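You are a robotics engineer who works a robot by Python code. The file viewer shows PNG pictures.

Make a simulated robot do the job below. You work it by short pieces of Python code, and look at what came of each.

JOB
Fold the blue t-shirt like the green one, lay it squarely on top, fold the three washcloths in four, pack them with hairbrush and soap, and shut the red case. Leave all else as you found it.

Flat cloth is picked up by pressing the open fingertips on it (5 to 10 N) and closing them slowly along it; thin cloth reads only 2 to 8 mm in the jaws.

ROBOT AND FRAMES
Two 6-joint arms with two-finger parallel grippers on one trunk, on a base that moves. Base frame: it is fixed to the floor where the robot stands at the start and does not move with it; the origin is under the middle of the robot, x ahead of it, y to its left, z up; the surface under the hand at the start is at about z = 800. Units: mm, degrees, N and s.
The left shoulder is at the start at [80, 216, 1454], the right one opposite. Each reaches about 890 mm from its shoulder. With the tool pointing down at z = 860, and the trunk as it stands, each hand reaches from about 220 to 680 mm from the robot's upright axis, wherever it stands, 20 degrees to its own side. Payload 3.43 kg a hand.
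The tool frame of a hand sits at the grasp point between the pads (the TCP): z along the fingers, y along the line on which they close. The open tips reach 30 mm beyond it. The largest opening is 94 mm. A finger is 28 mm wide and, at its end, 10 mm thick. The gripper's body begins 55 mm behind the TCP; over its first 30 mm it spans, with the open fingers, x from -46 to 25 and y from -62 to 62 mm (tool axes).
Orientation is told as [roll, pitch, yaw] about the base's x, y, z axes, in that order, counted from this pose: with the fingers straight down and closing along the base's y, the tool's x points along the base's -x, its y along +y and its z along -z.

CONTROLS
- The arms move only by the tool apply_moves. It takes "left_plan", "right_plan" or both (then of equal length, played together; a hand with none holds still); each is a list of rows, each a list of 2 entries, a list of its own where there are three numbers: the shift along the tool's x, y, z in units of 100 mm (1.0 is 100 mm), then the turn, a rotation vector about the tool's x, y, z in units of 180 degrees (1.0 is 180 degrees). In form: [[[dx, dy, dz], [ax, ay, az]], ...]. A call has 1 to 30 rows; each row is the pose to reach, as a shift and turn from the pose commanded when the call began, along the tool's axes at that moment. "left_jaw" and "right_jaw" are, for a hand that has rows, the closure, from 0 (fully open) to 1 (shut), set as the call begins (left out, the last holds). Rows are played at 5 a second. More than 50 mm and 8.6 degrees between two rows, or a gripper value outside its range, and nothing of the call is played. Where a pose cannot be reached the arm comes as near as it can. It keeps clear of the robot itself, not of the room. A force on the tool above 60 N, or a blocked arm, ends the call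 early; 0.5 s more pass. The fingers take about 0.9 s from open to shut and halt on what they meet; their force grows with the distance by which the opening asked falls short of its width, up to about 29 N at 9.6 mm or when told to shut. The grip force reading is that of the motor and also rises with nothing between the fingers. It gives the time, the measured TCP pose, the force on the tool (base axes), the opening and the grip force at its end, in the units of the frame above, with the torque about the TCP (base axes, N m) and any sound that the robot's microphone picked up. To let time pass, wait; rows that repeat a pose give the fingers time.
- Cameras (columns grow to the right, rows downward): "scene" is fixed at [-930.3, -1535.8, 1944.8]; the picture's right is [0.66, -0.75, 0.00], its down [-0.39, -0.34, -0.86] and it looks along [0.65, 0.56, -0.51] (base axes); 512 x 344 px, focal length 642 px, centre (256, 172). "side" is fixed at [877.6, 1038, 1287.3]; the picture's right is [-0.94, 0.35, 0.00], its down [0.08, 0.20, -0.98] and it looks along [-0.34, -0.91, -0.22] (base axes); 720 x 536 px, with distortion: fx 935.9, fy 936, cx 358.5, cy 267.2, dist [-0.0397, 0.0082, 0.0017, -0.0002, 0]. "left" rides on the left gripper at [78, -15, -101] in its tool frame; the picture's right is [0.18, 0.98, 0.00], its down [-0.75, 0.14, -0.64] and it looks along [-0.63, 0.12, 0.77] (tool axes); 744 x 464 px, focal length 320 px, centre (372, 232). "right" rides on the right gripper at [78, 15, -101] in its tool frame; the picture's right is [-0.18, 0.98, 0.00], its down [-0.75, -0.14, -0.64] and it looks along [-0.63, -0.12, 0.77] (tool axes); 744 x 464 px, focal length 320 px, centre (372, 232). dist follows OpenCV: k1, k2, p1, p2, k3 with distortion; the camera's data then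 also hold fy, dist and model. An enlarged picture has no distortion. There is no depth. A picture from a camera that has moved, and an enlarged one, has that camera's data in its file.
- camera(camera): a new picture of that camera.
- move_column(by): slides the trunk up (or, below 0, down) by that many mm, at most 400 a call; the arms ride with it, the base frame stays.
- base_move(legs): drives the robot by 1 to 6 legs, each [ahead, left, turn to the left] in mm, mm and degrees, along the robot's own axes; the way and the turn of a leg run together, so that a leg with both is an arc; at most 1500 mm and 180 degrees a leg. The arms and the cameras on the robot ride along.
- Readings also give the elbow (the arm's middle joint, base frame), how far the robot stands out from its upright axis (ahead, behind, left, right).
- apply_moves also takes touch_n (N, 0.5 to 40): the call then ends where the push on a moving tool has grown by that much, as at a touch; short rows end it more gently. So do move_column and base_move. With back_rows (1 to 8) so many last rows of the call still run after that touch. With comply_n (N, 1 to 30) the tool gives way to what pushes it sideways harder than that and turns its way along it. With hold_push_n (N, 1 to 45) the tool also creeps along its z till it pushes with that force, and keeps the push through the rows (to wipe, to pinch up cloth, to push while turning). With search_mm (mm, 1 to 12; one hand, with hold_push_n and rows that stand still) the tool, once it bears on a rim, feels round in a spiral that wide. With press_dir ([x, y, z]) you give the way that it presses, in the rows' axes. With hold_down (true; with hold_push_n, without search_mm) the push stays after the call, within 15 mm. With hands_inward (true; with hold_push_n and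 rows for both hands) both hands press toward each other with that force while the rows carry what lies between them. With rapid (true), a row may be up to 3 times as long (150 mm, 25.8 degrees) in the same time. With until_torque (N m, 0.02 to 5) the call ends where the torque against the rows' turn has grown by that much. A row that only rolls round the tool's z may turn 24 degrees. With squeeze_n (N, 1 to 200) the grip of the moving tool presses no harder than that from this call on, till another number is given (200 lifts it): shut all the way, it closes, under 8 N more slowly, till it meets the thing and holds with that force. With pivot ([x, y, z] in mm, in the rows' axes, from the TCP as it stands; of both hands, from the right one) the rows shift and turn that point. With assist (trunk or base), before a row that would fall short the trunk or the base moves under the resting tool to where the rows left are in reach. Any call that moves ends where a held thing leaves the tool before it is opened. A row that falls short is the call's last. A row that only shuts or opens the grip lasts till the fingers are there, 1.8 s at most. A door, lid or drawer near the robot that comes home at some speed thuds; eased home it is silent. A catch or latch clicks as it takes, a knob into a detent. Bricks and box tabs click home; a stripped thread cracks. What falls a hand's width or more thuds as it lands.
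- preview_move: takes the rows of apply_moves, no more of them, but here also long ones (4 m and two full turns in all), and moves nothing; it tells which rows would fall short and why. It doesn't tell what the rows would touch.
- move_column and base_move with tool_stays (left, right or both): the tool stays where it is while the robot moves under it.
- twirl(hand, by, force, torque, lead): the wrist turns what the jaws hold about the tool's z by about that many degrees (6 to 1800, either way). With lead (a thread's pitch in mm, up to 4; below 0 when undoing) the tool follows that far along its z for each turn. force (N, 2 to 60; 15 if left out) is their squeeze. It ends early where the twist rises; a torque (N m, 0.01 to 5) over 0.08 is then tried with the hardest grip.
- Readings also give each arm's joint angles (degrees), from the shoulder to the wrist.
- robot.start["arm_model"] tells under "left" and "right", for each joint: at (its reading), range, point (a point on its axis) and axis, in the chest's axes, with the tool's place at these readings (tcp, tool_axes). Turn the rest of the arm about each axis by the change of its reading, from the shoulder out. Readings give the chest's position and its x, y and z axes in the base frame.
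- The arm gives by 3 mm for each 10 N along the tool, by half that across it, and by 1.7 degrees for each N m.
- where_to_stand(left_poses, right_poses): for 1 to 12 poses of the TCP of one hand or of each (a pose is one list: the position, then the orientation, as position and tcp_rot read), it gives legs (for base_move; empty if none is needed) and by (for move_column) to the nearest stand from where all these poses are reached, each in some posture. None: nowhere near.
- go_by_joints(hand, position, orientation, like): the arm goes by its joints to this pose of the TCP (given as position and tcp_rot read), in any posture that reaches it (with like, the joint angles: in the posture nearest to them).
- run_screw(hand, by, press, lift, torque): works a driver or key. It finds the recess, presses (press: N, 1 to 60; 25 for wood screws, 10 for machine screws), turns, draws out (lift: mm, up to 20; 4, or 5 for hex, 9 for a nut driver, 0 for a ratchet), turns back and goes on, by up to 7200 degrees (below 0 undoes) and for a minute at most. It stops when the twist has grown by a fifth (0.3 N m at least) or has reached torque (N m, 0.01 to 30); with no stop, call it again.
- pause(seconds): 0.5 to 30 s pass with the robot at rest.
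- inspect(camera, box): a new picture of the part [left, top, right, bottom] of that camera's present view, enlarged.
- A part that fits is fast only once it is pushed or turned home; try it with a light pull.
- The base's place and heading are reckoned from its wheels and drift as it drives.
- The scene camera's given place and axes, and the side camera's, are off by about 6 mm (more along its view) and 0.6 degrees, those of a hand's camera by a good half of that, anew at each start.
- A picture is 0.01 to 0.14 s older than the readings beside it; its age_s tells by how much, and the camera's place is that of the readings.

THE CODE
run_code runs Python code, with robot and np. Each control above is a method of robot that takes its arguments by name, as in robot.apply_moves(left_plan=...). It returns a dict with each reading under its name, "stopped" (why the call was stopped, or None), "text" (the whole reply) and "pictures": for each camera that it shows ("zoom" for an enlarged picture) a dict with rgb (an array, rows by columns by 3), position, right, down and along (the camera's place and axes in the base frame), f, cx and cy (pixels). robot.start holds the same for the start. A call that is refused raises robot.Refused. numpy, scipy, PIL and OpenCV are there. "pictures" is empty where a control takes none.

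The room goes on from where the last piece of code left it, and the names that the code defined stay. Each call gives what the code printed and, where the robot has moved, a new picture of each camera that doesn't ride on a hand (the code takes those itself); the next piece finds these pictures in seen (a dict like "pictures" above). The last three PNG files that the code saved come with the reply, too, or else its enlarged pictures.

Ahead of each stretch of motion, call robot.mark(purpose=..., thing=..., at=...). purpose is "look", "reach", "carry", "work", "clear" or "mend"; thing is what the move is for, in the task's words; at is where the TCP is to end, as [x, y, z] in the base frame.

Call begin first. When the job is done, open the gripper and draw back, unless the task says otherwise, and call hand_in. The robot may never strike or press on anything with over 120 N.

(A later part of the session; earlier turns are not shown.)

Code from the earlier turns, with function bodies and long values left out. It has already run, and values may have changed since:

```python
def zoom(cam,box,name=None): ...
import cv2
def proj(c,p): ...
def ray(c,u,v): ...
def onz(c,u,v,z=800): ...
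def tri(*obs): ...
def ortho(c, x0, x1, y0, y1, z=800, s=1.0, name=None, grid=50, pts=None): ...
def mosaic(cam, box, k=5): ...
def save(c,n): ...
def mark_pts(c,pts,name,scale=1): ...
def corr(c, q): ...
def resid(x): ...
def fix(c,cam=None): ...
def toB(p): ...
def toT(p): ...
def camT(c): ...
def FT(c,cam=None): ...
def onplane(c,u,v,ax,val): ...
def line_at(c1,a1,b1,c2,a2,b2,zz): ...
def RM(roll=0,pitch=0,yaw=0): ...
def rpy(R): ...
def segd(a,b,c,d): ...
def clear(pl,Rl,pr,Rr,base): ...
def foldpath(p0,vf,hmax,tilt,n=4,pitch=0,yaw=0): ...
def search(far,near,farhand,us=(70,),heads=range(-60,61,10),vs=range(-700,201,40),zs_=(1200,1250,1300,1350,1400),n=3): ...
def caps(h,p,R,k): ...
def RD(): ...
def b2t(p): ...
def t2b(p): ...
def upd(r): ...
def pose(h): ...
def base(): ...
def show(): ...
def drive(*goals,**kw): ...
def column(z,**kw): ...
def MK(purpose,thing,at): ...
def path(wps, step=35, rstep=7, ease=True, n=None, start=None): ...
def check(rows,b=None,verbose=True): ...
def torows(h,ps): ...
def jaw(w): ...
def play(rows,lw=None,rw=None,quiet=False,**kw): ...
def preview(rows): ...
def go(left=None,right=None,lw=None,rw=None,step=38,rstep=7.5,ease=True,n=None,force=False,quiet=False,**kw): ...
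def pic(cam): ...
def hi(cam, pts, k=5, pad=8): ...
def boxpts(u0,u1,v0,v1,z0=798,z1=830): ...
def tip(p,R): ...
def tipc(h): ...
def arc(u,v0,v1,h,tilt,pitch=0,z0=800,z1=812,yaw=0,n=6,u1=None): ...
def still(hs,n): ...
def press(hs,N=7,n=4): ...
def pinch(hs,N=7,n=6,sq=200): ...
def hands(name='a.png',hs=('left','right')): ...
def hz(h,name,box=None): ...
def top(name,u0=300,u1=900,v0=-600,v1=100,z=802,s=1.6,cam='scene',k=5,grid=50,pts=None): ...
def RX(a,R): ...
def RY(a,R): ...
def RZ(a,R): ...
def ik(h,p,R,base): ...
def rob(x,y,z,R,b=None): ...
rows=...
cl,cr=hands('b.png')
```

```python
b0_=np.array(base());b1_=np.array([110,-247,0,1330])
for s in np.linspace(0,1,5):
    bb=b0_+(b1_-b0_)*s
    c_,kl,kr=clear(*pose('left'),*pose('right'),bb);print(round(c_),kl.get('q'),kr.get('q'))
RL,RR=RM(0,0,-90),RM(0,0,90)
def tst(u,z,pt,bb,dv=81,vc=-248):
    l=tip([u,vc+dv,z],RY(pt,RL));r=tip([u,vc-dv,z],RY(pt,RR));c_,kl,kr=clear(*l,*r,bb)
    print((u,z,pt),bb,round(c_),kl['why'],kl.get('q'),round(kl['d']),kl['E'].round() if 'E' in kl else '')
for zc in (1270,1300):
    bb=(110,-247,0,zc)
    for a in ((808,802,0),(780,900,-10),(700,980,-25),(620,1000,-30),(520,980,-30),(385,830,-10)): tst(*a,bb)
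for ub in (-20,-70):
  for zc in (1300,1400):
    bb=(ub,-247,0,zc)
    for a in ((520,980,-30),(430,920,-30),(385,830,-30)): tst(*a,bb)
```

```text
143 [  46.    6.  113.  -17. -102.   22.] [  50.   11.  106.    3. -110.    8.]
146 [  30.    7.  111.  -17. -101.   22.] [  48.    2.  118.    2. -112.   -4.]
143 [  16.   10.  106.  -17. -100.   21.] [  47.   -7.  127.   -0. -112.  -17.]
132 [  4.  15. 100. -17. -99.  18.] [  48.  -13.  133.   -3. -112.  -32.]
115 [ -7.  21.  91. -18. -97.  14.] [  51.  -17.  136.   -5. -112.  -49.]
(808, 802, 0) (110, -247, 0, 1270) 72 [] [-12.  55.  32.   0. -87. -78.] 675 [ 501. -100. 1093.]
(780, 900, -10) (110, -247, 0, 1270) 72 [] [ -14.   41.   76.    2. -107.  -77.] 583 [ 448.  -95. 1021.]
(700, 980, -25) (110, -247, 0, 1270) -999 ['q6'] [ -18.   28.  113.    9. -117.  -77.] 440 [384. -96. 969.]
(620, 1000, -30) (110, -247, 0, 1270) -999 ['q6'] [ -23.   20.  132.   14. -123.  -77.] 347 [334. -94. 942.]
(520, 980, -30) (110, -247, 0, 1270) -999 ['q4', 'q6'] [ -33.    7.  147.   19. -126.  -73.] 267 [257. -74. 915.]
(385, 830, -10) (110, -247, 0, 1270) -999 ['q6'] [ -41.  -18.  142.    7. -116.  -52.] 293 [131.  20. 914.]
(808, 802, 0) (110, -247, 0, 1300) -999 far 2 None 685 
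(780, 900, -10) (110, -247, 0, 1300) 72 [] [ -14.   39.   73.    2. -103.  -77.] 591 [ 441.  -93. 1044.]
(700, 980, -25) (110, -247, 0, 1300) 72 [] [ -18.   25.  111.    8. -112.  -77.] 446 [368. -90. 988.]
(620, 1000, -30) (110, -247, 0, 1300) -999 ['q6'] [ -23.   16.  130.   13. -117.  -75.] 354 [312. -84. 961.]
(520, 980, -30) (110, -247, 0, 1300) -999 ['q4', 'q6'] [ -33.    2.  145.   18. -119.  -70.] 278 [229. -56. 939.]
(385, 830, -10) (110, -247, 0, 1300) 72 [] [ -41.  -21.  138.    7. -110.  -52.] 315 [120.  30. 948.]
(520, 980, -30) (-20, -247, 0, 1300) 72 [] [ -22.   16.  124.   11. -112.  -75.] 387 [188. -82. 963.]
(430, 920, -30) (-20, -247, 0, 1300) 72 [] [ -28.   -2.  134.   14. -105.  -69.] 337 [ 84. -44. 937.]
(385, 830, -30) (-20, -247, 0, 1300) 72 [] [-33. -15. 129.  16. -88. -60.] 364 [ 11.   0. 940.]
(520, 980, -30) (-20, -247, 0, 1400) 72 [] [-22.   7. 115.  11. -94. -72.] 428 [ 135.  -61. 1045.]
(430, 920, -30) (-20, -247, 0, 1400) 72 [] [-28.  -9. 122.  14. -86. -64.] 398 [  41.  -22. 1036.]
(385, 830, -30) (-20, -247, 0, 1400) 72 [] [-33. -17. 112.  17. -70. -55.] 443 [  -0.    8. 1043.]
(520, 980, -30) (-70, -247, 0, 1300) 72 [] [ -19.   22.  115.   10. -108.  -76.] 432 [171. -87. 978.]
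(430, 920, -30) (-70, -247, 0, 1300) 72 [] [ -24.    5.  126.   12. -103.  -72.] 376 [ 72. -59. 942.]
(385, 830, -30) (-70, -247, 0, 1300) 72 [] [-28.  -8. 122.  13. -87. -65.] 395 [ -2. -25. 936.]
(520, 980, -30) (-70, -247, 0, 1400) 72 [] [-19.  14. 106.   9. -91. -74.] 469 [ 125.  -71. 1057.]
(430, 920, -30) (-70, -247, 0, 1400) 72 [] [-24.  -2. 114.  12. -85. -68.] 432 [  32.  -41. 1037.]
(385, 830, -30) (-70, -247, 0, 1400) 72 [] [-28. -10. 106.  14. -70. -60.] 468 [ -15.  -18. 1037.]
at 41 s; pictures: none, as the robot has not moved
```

```python
MK('reach','blue t-shirt',[806,-168,860])
drive((108,-247,0),tool_stays='both')
go(left=[tip([740,-150,895],RY(-8,RM(0,0,-50))),tip([803,-168,900],RL)],right=[tip([580,-340,885],RY(-12,RM(0,0,45))),tip([803,-331,900],RR)],lw=44,rw=44,step=45,rstep=8)
column(1265)
cl,cr=hands('a.png')
ortho(cl,740,880,-260,-100,805,4,'b.png',20,tipc('left'))
ortho(cr,740,880,-400,-240,805,4,'c.png',20,tipc('right'))
```

```text
t 50.4 stopped None base [ 1.1030e+02 -2.4900e+02  4.0000e-01  1.3301e+03]
  left [ 700.  -163.   902.5] [-20.6 -10.4   3.9] F [ 0.4  0.4 -1. ] w 36.3 g 0.1
  right [ 358.6 -281.3  890.7] [ 2.2 -8.  -0.3] F [ 1.   0.6 -0.3] w 35.9 g 0.0
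rows 14 clear 73 reach 659 elbow z 966 bad [(2, 'right', ['q6'], array([  36.,  -12.,  133.,   -5., -113.,  -18.])), (3, 'right', ['q6'], array([  31.,   -9.,  131.,   -5., -114.,   -7.]))] [(5, 'right', ['q6'], array([  23.,   -1.,  125.,   -5., -113.,   13.]))]
Traceback (most recent call last):
  File "code37", line 4, in <module>
    go(left=[tip([740,-150,895],RY(-8,RM(0,0,-50))),tip([803,-168,900],RL)],right=[tip([580,-340,885],RY(-12,RM(0,0,45))),tip([803,-331,900],RR)],lw=44,rw=44,step=45,rstep=8)
    ~~^^^^^^^^^^^^^^^^^^^^^^^^^^^^^^^^^^^^^^^^^^^^^^^^^^^^^^^^^^^^^^^^^^^^^^^^^^^^^^^^^^^^^^^^^^^^^^^^^^^^^^^^^^^^^^^^^^^^^^^^^^^^^^^^^^^^^^^^^^^^^^^^^^^^^^^^^^^^^^^^^^^^^^^^
  File "code15", line 84, in go
    if (bad or mc<0) and not force: raise RuntimeError('path not ok %s %s'%(mc,bad[:3]))
                                    ^^^^^^^^^^^^^^^^^^^^^^^^^^^^^^^^^^^^^^^^^^^^^^^^^^^^
RuntimeError: path not ok 72.99999999999997 [(2, 'right', ['q6'], array([  36.,  -12.,  133.,   -5., -113.,  -18.])), (3, 'right', ['q6'], array([  31.,   -9.,  131.,   -5., -114.,   -7.])), (4, 'right', ['q6'], array([  27.,   -5.,  128.,   -5., -113.,    3.]))]
at 50 s; pictures: scene, side
```

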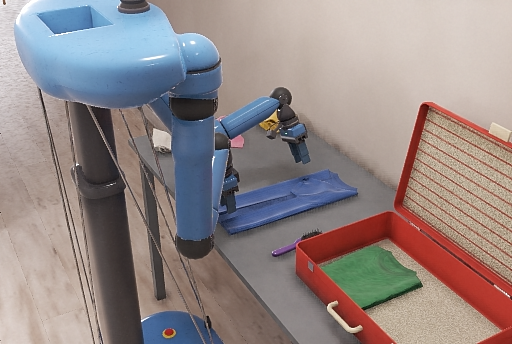

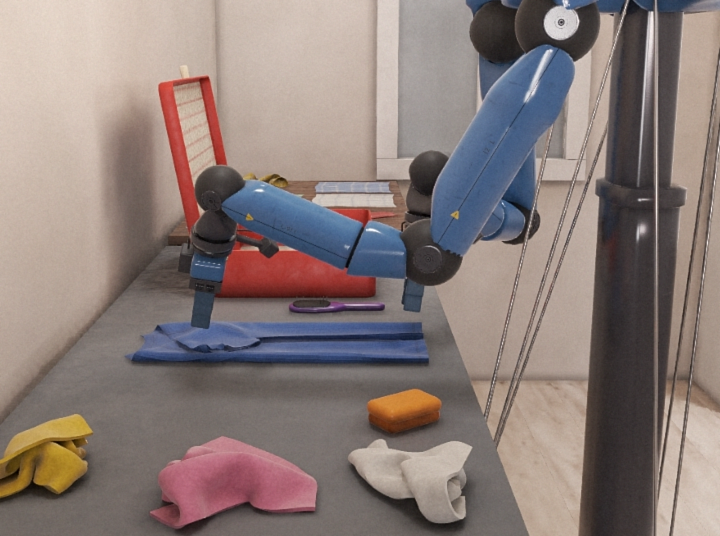

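```python
np.set_printoptions(suppress=True)
go(left=[tip([740,-150,890],RY(-8,RM(0,0,-50))),tip([803,-168,900],RL)],right=[tip([580,-340,872],RY(-14,RM(0,0,45))),tip([803,-331,900],RR)],lw=44,rw=44,step=45,rstep=8)
column(1265)
cl,cr=hands('a.png')
ortho(cl,740,880,-260,-100,805,4,'b.png',20,tipc('left'))
ortho(cr,740,880,-400,-240,805,4,'c.png',20,tipc('right'))
```

```text
rows 14 clear 73 reach 659 elbow z 966 bad [] 
t 53.6 stopped None base [ 110.3 -249.     0.4 1330. ]
  left [ 803.2 -168.5  930.3] [ -0.1   0.3 -90.2] F [0.2 0.4 0.5] w 44.2 g 0.1
  right [ 803.7 -331.4  930.7] [ 0.   0.3 90. ] F [-1.2  0.6 -1.1] w 43.9 g 0.0
t 54.9 stopped None base [ 110.4 -249.     0.4 1265.1]
  left [ 803.7 -168.5  865.6] [  0.1   0.2 -90. ] F [ 0.4 -0.1 -0.8] w 44.2 g 0.1
  right [ 803.9 -331.2  865.8] [-0.2  0.2 89.9] F [-0.   0.4 -1.4] w 43.9 g 0.0
at 55 s; pictures: scene, side, a.png, b.png, c.png
```

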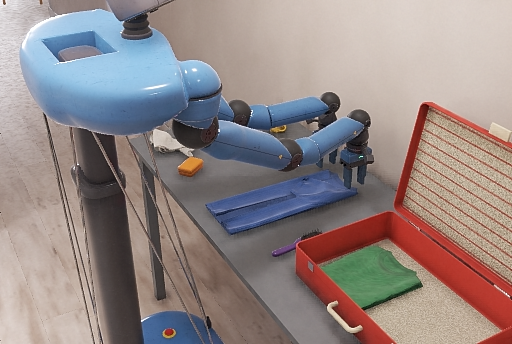

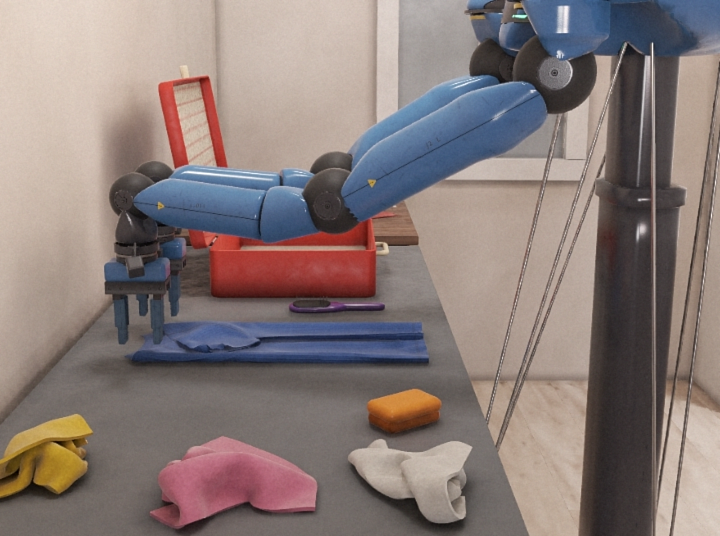

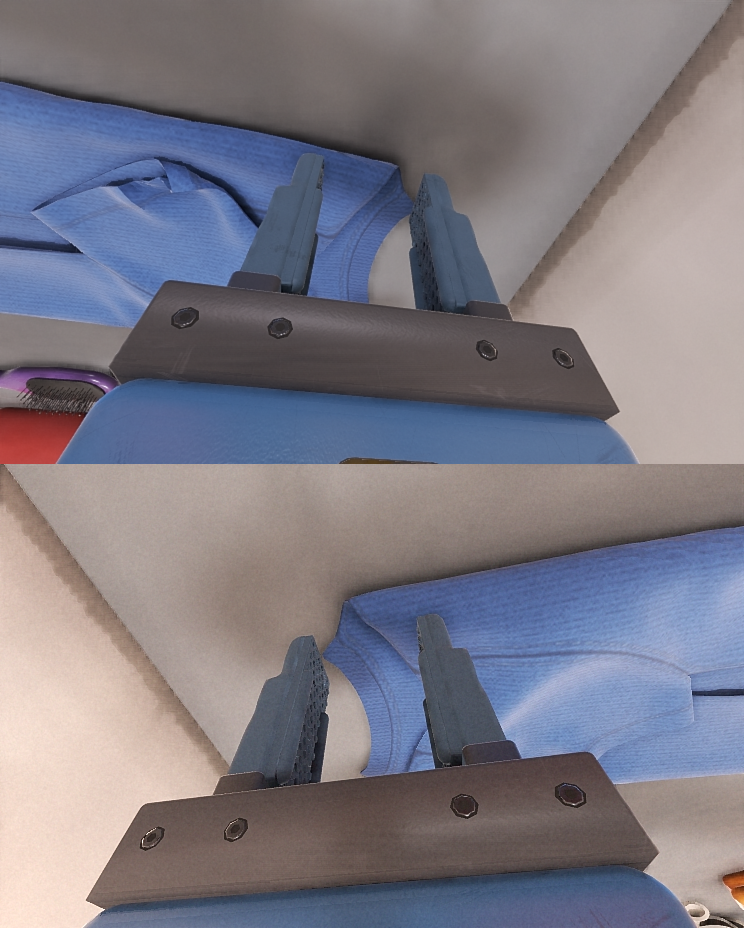

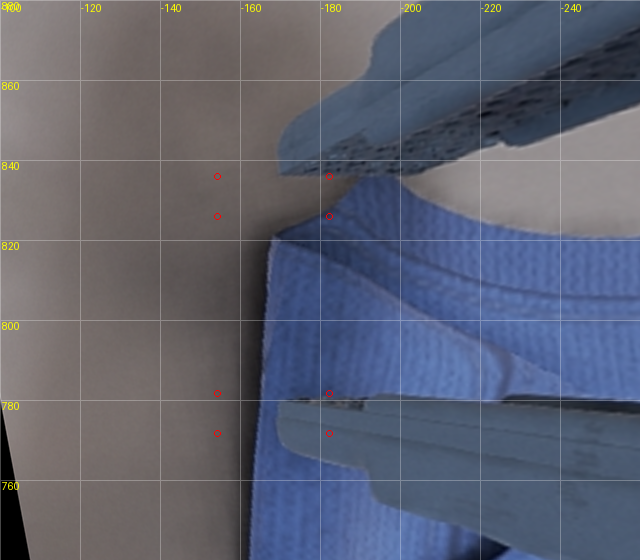

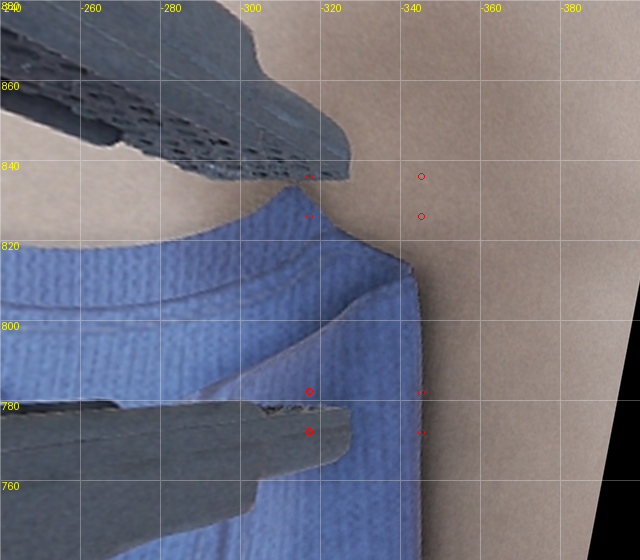

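```python
go(left=[tip([807,-172,807],RL)],right=[tip([805,-333,807],RR)],step=12,quiet=True)
press(['left','right'],N=9,n=4)
MK('work','blue t-shirt',pose('left')[0])
pinch(['left','right'],N=9,sq=25,n=3)
save(np.vstack([hz('left',None),hz('right',None)]),'b.png')
c=top('a.png',v0=-480,v1=-50,s=1.8)
cl,cr=hands('c.png')
```

```text
t 57.3 stopped None base [ 110.4 -249.     0.4 1265.2]
  left [ 806.4 -171.6  834.3] [ -0.2  -0.2 -90.1] F [0.4 0.1 8.1] w 44.4 g 0.2
  right [ 803.5 -332.9  833.6] [ 0.3  0.  89.9] F [1.6 1.3 7.5] w 43.8 g 0.1
t 59.5 stopped None base [ 110.3 -249.     0.4 1265.2]
  left [ 805.8 -172.6  834.3] [ -0.   -0.6 -89.8] F [-0.2  0.2  8.5] w 3.8 g 29.5
  right [ 803.8 -332.6  833.5] [-0.1 -0.3 90. ] F [-1.   1.5  8.6] w 3.0 g 28.8
at 60 s; pictures: scene, side, b.png, a.png, c.png
```

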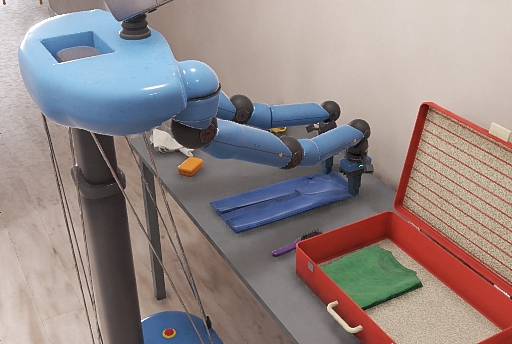

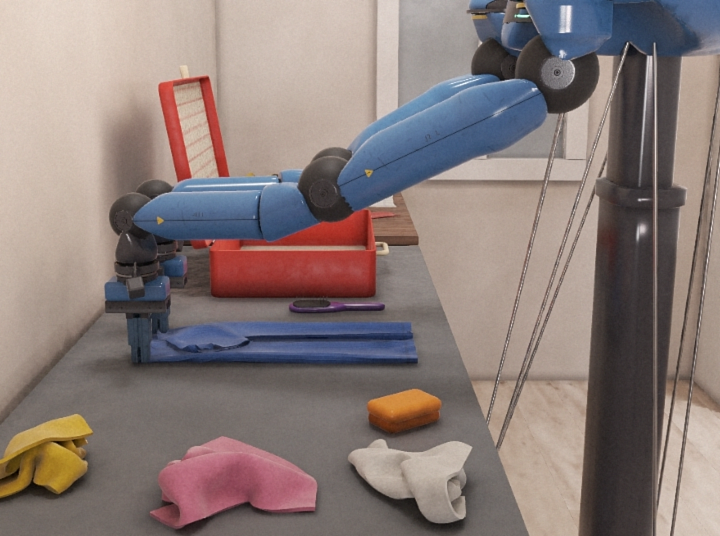

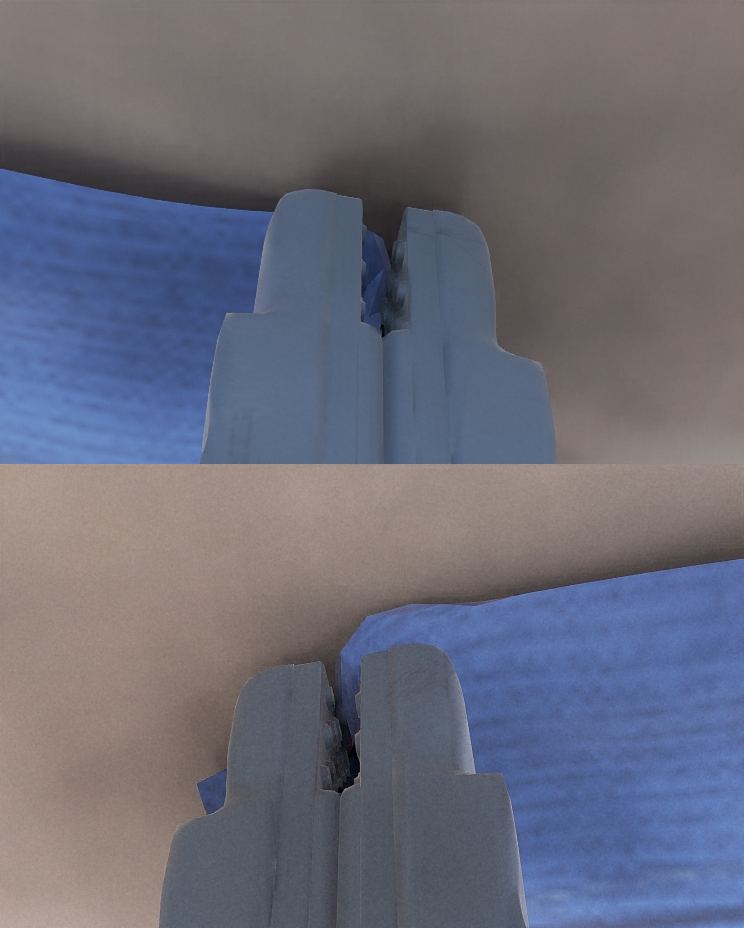

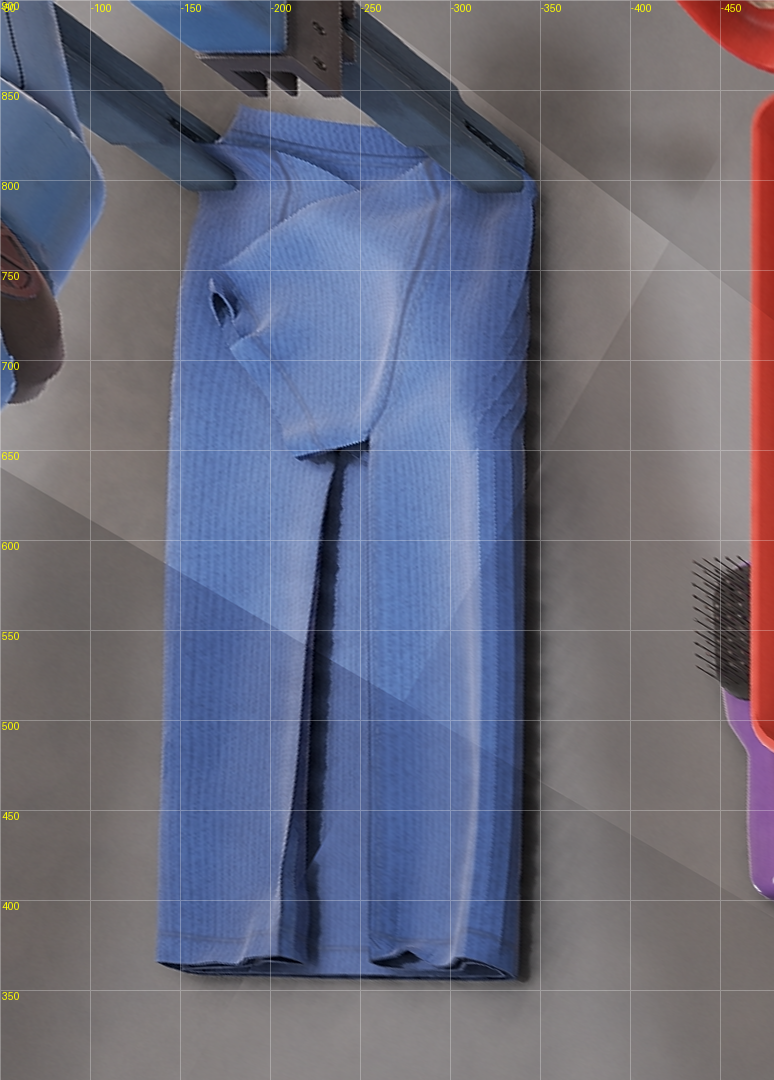

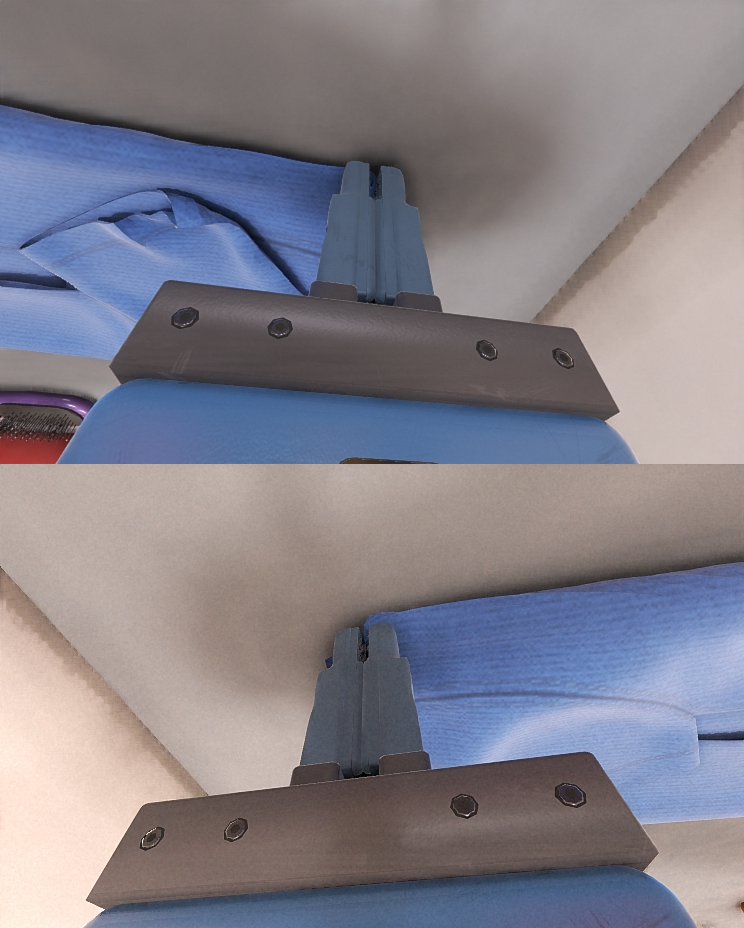

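```python
def two(u,z,pt,vc,dv=80): return tip([u,vc+dv,z],RY(pt,RL)),tip([u,vc-dv,z],RY(pt,RR))
def go2(ws,**kw): return go(left=[w[0] for w in ws],right=[w[1] for w in ws],**kw)
MK('work','blue t-shirt',[395,-161,860])
go2([two(798,845,-3,-252),two(775,905,-14,-251),two(735,950,-28,-250)],step=28)
cl,cr=hands('a.png')
save(hi('side',boxpts(330,850,-350,-140,800,1000),3),'b.png')
save(hi('scene',boxpts(330,850,-350,-140,800,1000),5),'c.png')
```

```text
rows 8 clear 70 reach 663 elbow z 961 bad [] 
t 61.6 stopped None base [ 110.3 -249.     0.4 1265.2]
  left [ 721.3 -169.6  970.1] [ 27.8   0.6 -90.1] F [ 1.9 -1.3 -1.5] w 3.6 g 29.1
  right [ 721.8 -329.6  971.5] [-27.5   0.2  90. ] F [ 1.2  1.3 -1.4] w 2.7 g 28.9
at 62 s; pictures: scene, side, a.png, b.png, c.png
```

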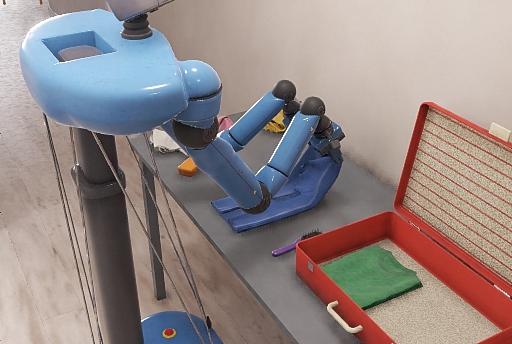

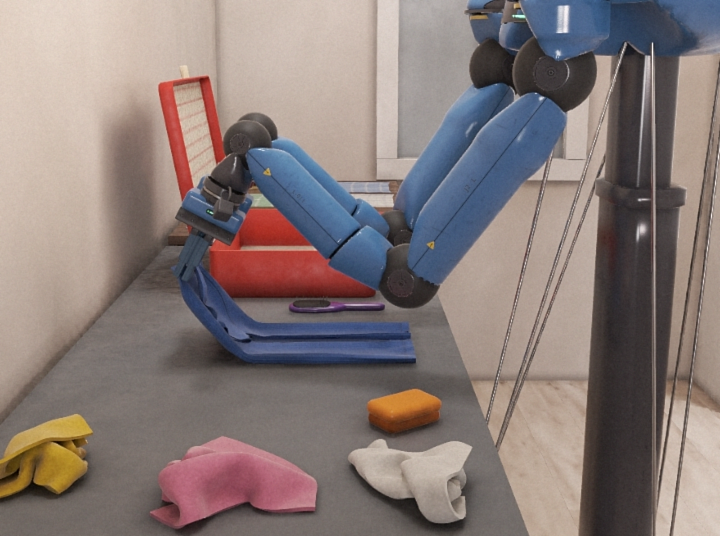

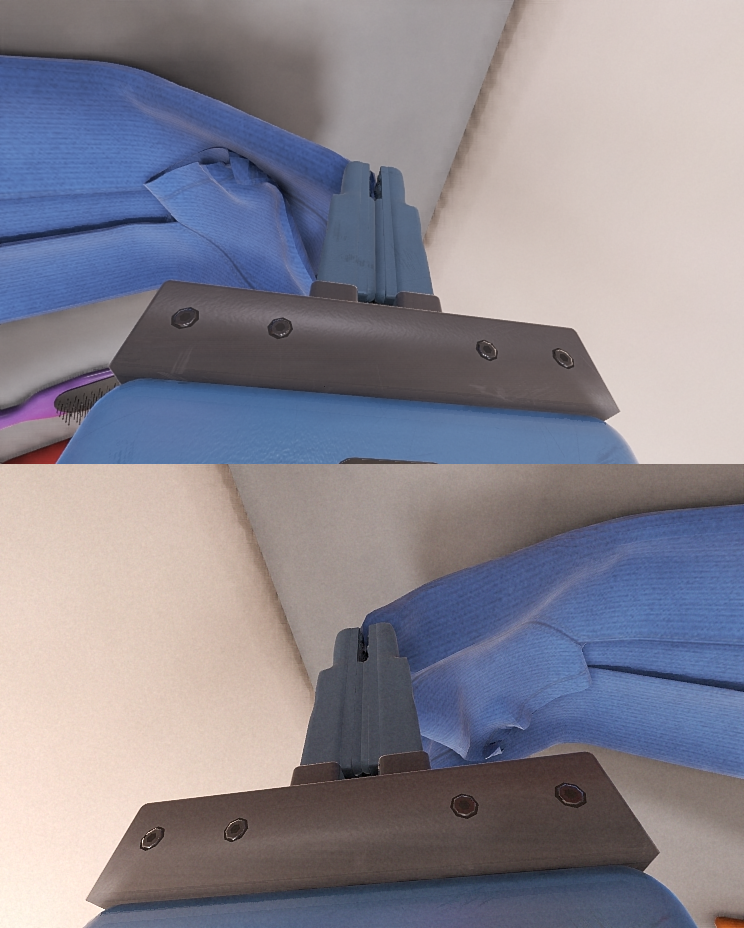

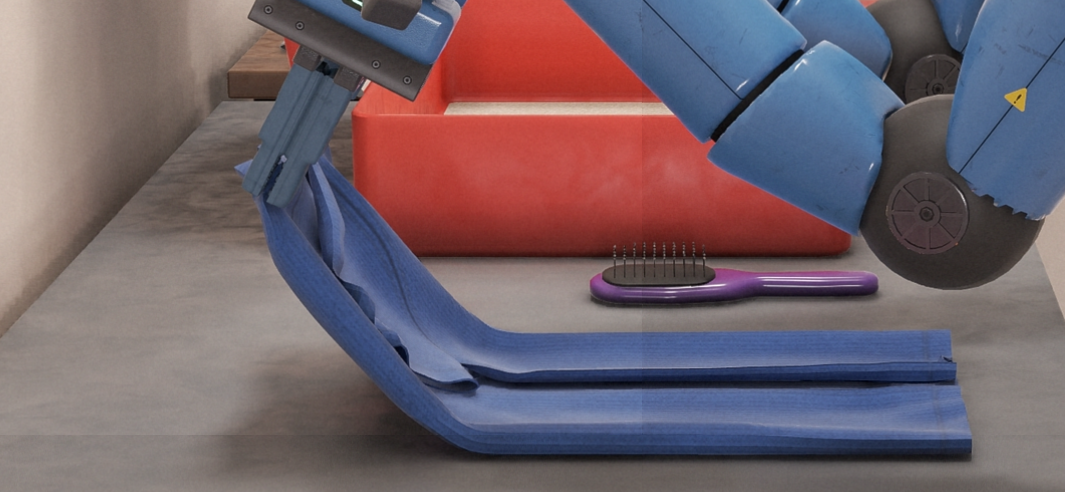

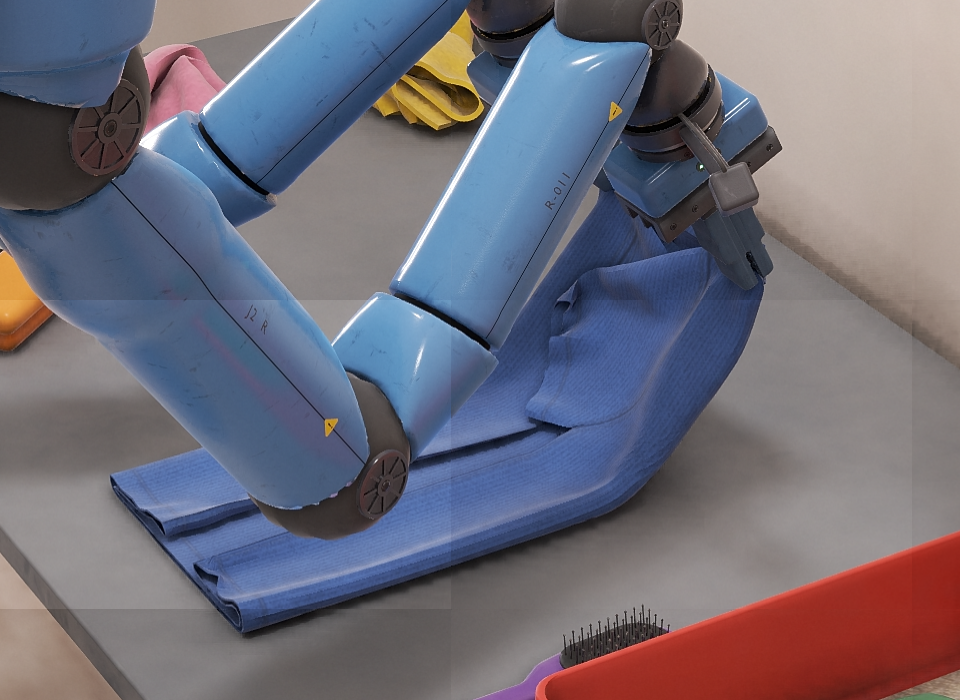

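```python
go2([two(700,968,-36,-248)],step=25,quiet=True)
b=base();drive((b[0]-150,b[1]+3,b[2]))
save(hi('side',boxpts(330,750,-350,-140,800,1000),3),'b.png')
save(hi('scene',boxpts(330,750,-350,-140,800,1000),5),'c.png')
```

```text
t 65.1 stopped None base [ -43.1 -244.1    0.3 1265.2]
  left [ 533.6 -167.   991.8] [ 36.1  -0.2 -90.2] F [ 0.5 -0.3 -1. ] w 3.6 g 28.5
  right [ 533.3 -327.3  991.9] [-36.2   0.1  89.9] F [-1.3  0.3  0. ] w 2.7 g 29.0
at 65 s; pictures: scene, side, b.png, c.png
```

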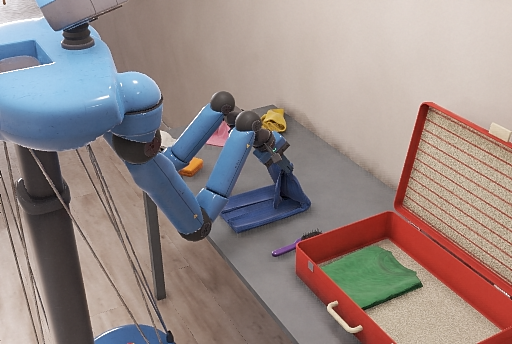

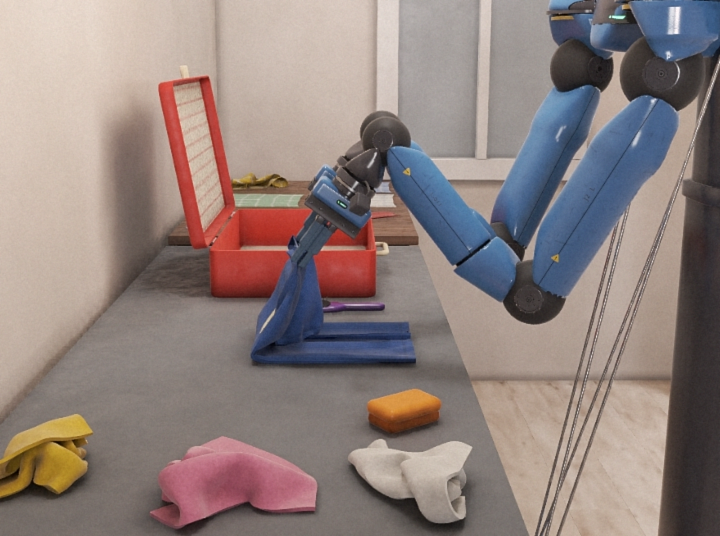

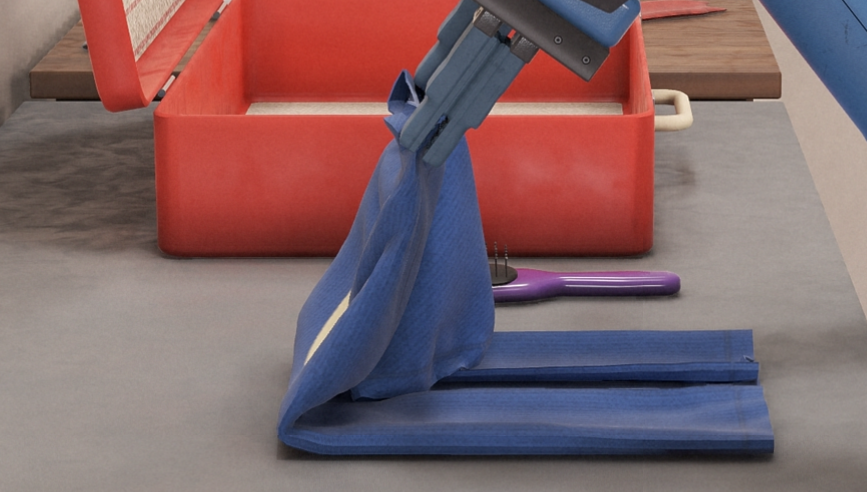

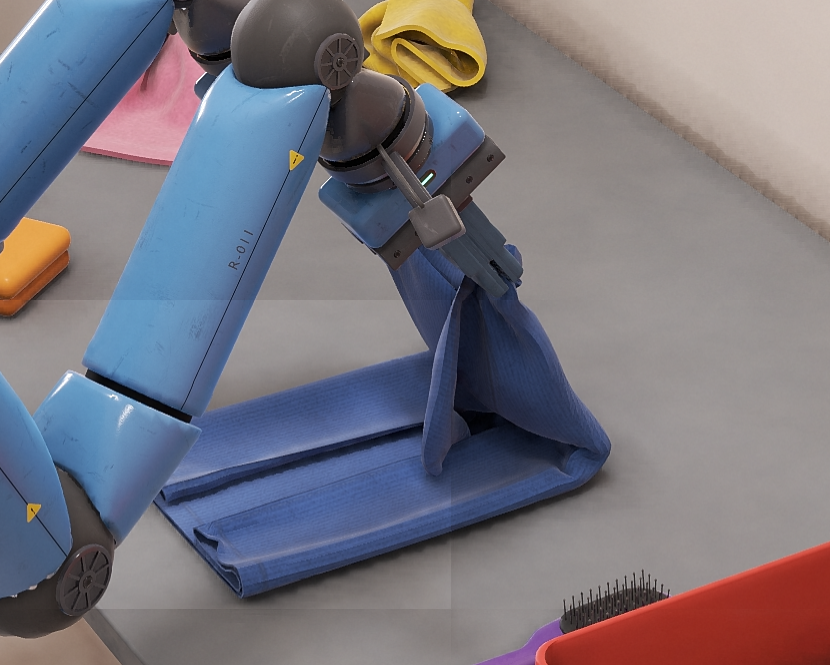

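```python
cl,cr=hands('a.png')
c=hi('scene',boxpts(440,640,-350,-150,800,970),6,0);save(cv2.resize(c['rgb'],None,fx=1.6,fy=1.6,interpolation=cv2.INTER_CUBIC),'b.png')
save(hi('side',boxpts(440,640,-350,-140,800,970),6,0),'c.png')
```

```text
at 65 s; pictures: a.png, b.png, c.png
```

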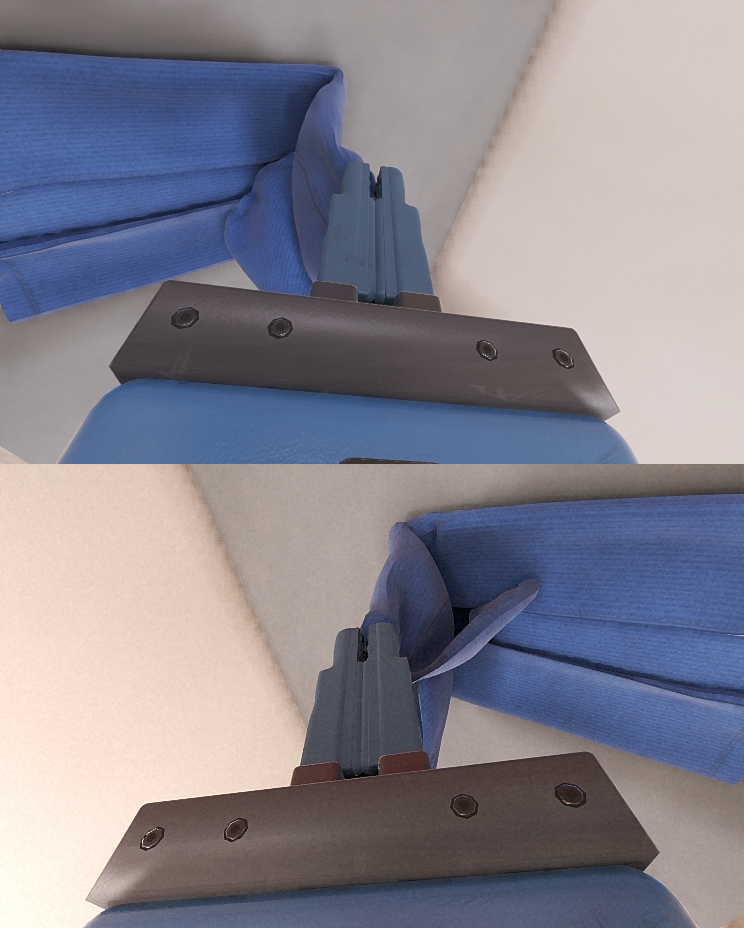

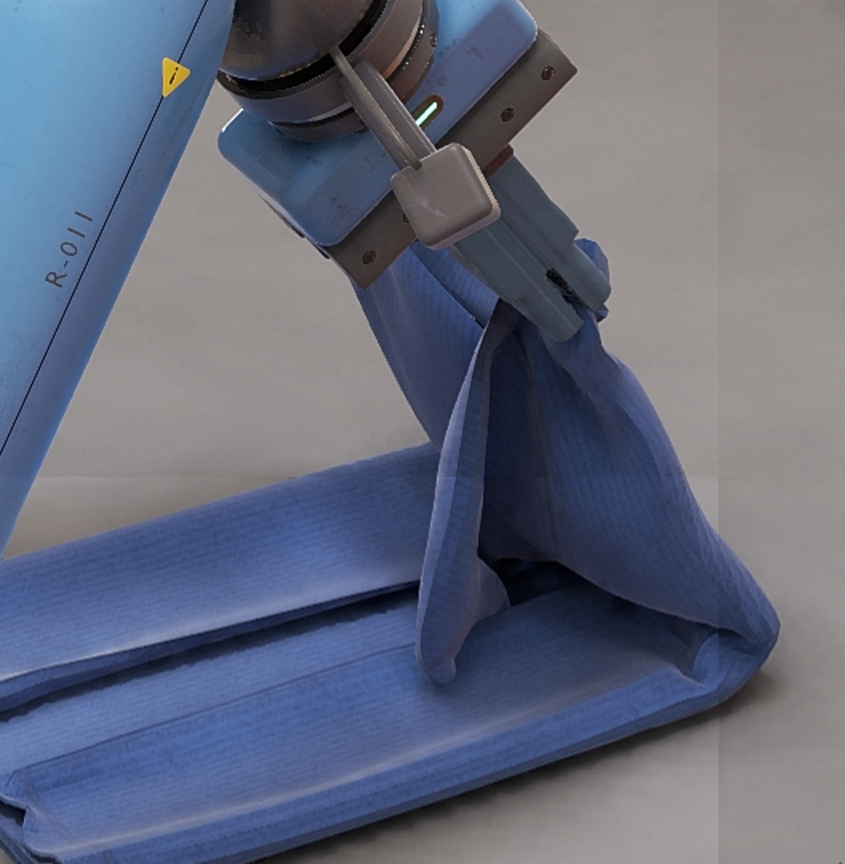

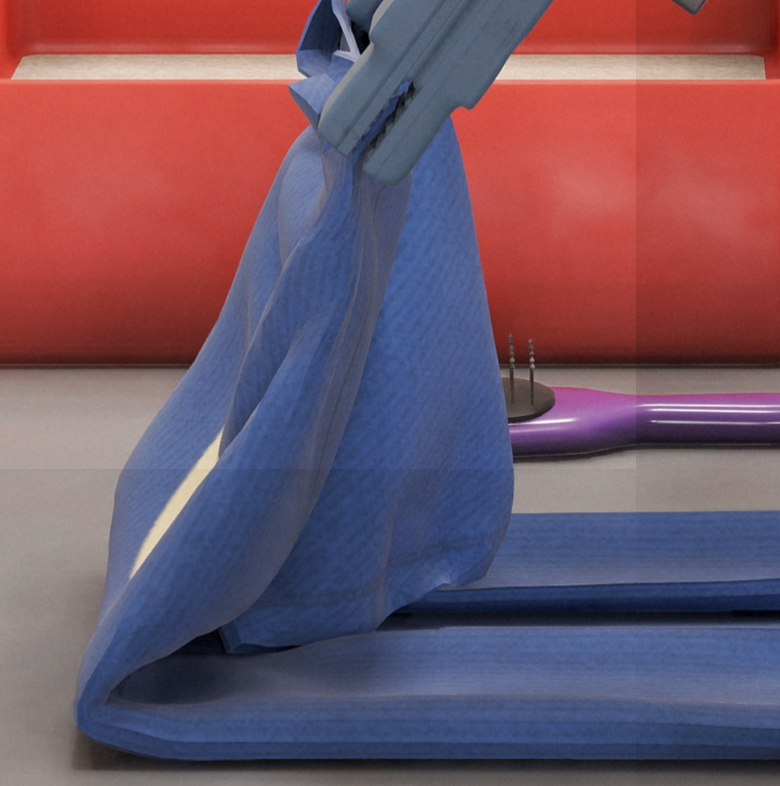

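```python
go2([two(490,940,-37,-244),two(440,885,-38,-242),two(412,836,-40,-241)],step=25)
cl,cr=hands('a.png')
save(hi('side',boxpts(330,680,-350,-140,800,880),4),'b.png')
save(hi('scene',boxpts(330,680,-350,-140,800,880),6),'c.png')
```

```text
rows 10 clear 70 reach 406 elbow z 901 bad [] 
t 67.9 stopped None base [ -42.9 -244.1    0.3 1265.2]
  left [ 393.  -160.6  859. ] [ 40.   -0.2 -90.1] F [-0.7 -0.1 -0.9] w 3.6 g 28.5
  right [ 393.1 -321.4  859.3] [-40.    0.1  90. ] F [ 0.7  1.1 -0.6] w 2.7 g 29.3
at 70 s; pictures: scene, side, a.png, b.png, c.png
```

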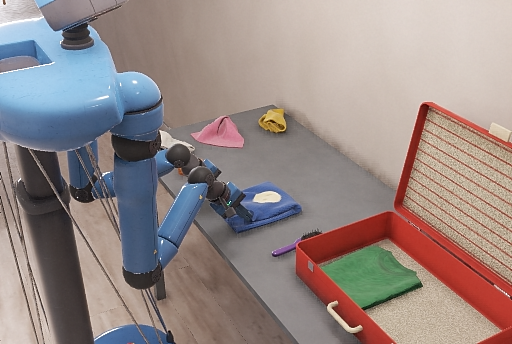

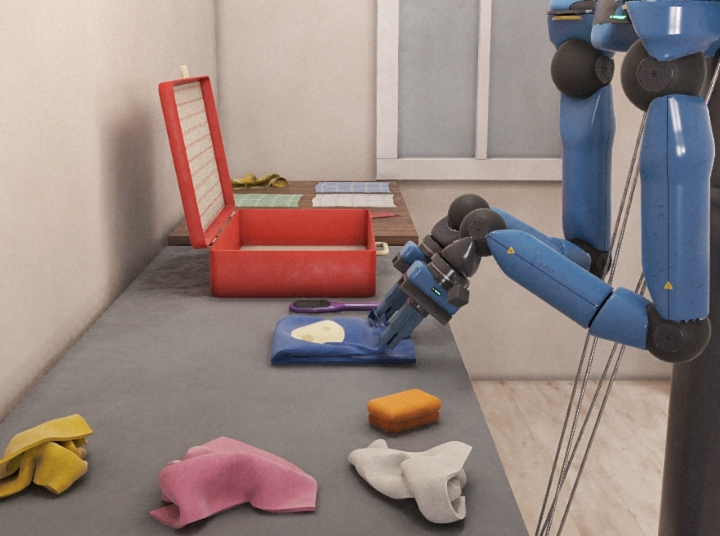

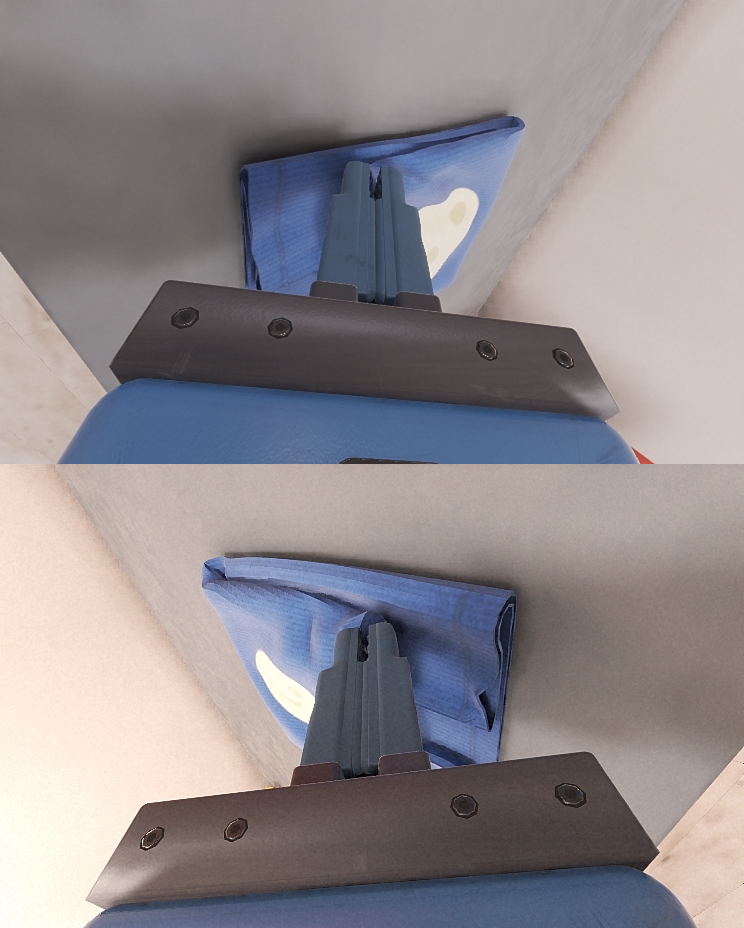

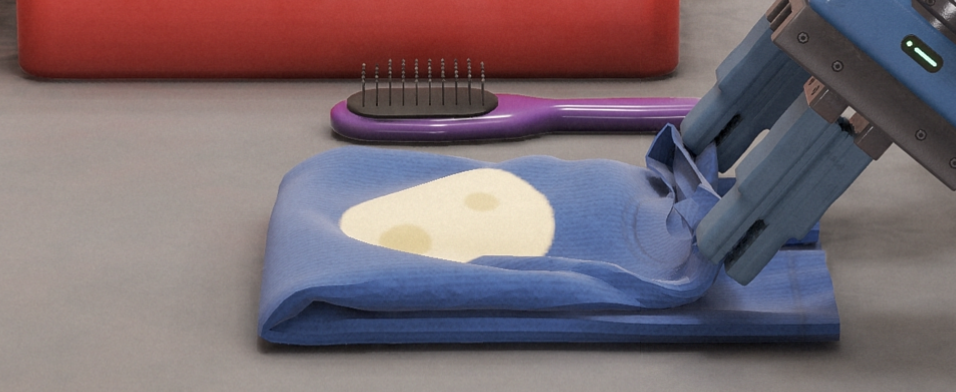

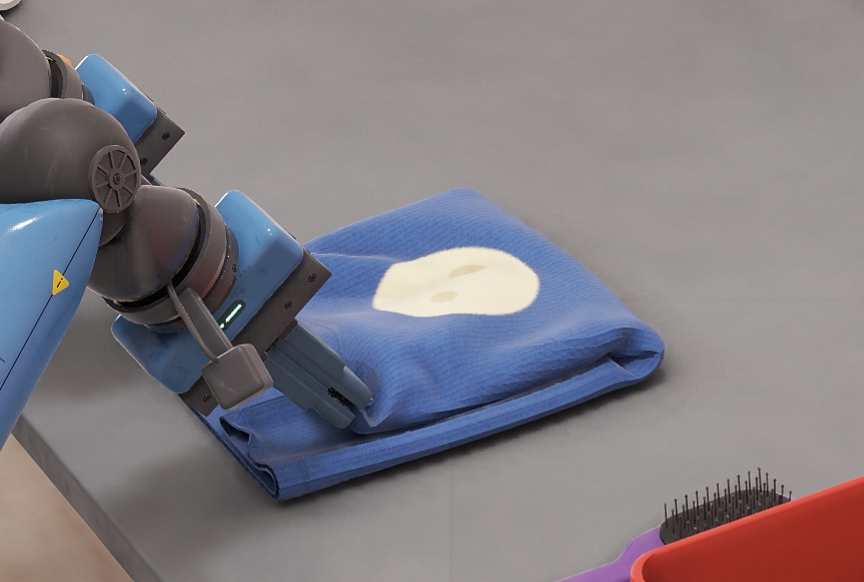

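```python
go2([two(406,828,-42,-241)],step=10,quiet=True)
MK('clear','blue t-shirt',[340,-161,900])
go2([two(404,828,-42,-241),two(380,832,-42,-241),two(358,845,-40,-241),two(350,880,-36,-241)],lw=34,rw=34,step=13)
cl,cr=hands('a.png')
save(hi('side',boxpts(330,680,-350,-140,800,880),4),'b.png')
c=top('c.png',300,680,-400,-80,815,2.5,k=6)
```

```text
rows 8 clear 70 reach 360 elbow z 905 bad [] 
t 73.0 stopped None base [ -42.9 -244.     0.3 1265.1]
  left [ 332.  -161.   903.7] [ 36.1  -0.1 -89.7] F [-0.1 -1.  -2.1] w 33.6 g 0.0
  right [ 332.5 -320.9  904.2] [-36.  -0.  90.] F [-0.7 -0.  -1.9] w 33.8 g 0.1
at 73 s; pictures: scene, side, a.png, b.png, c.png
```

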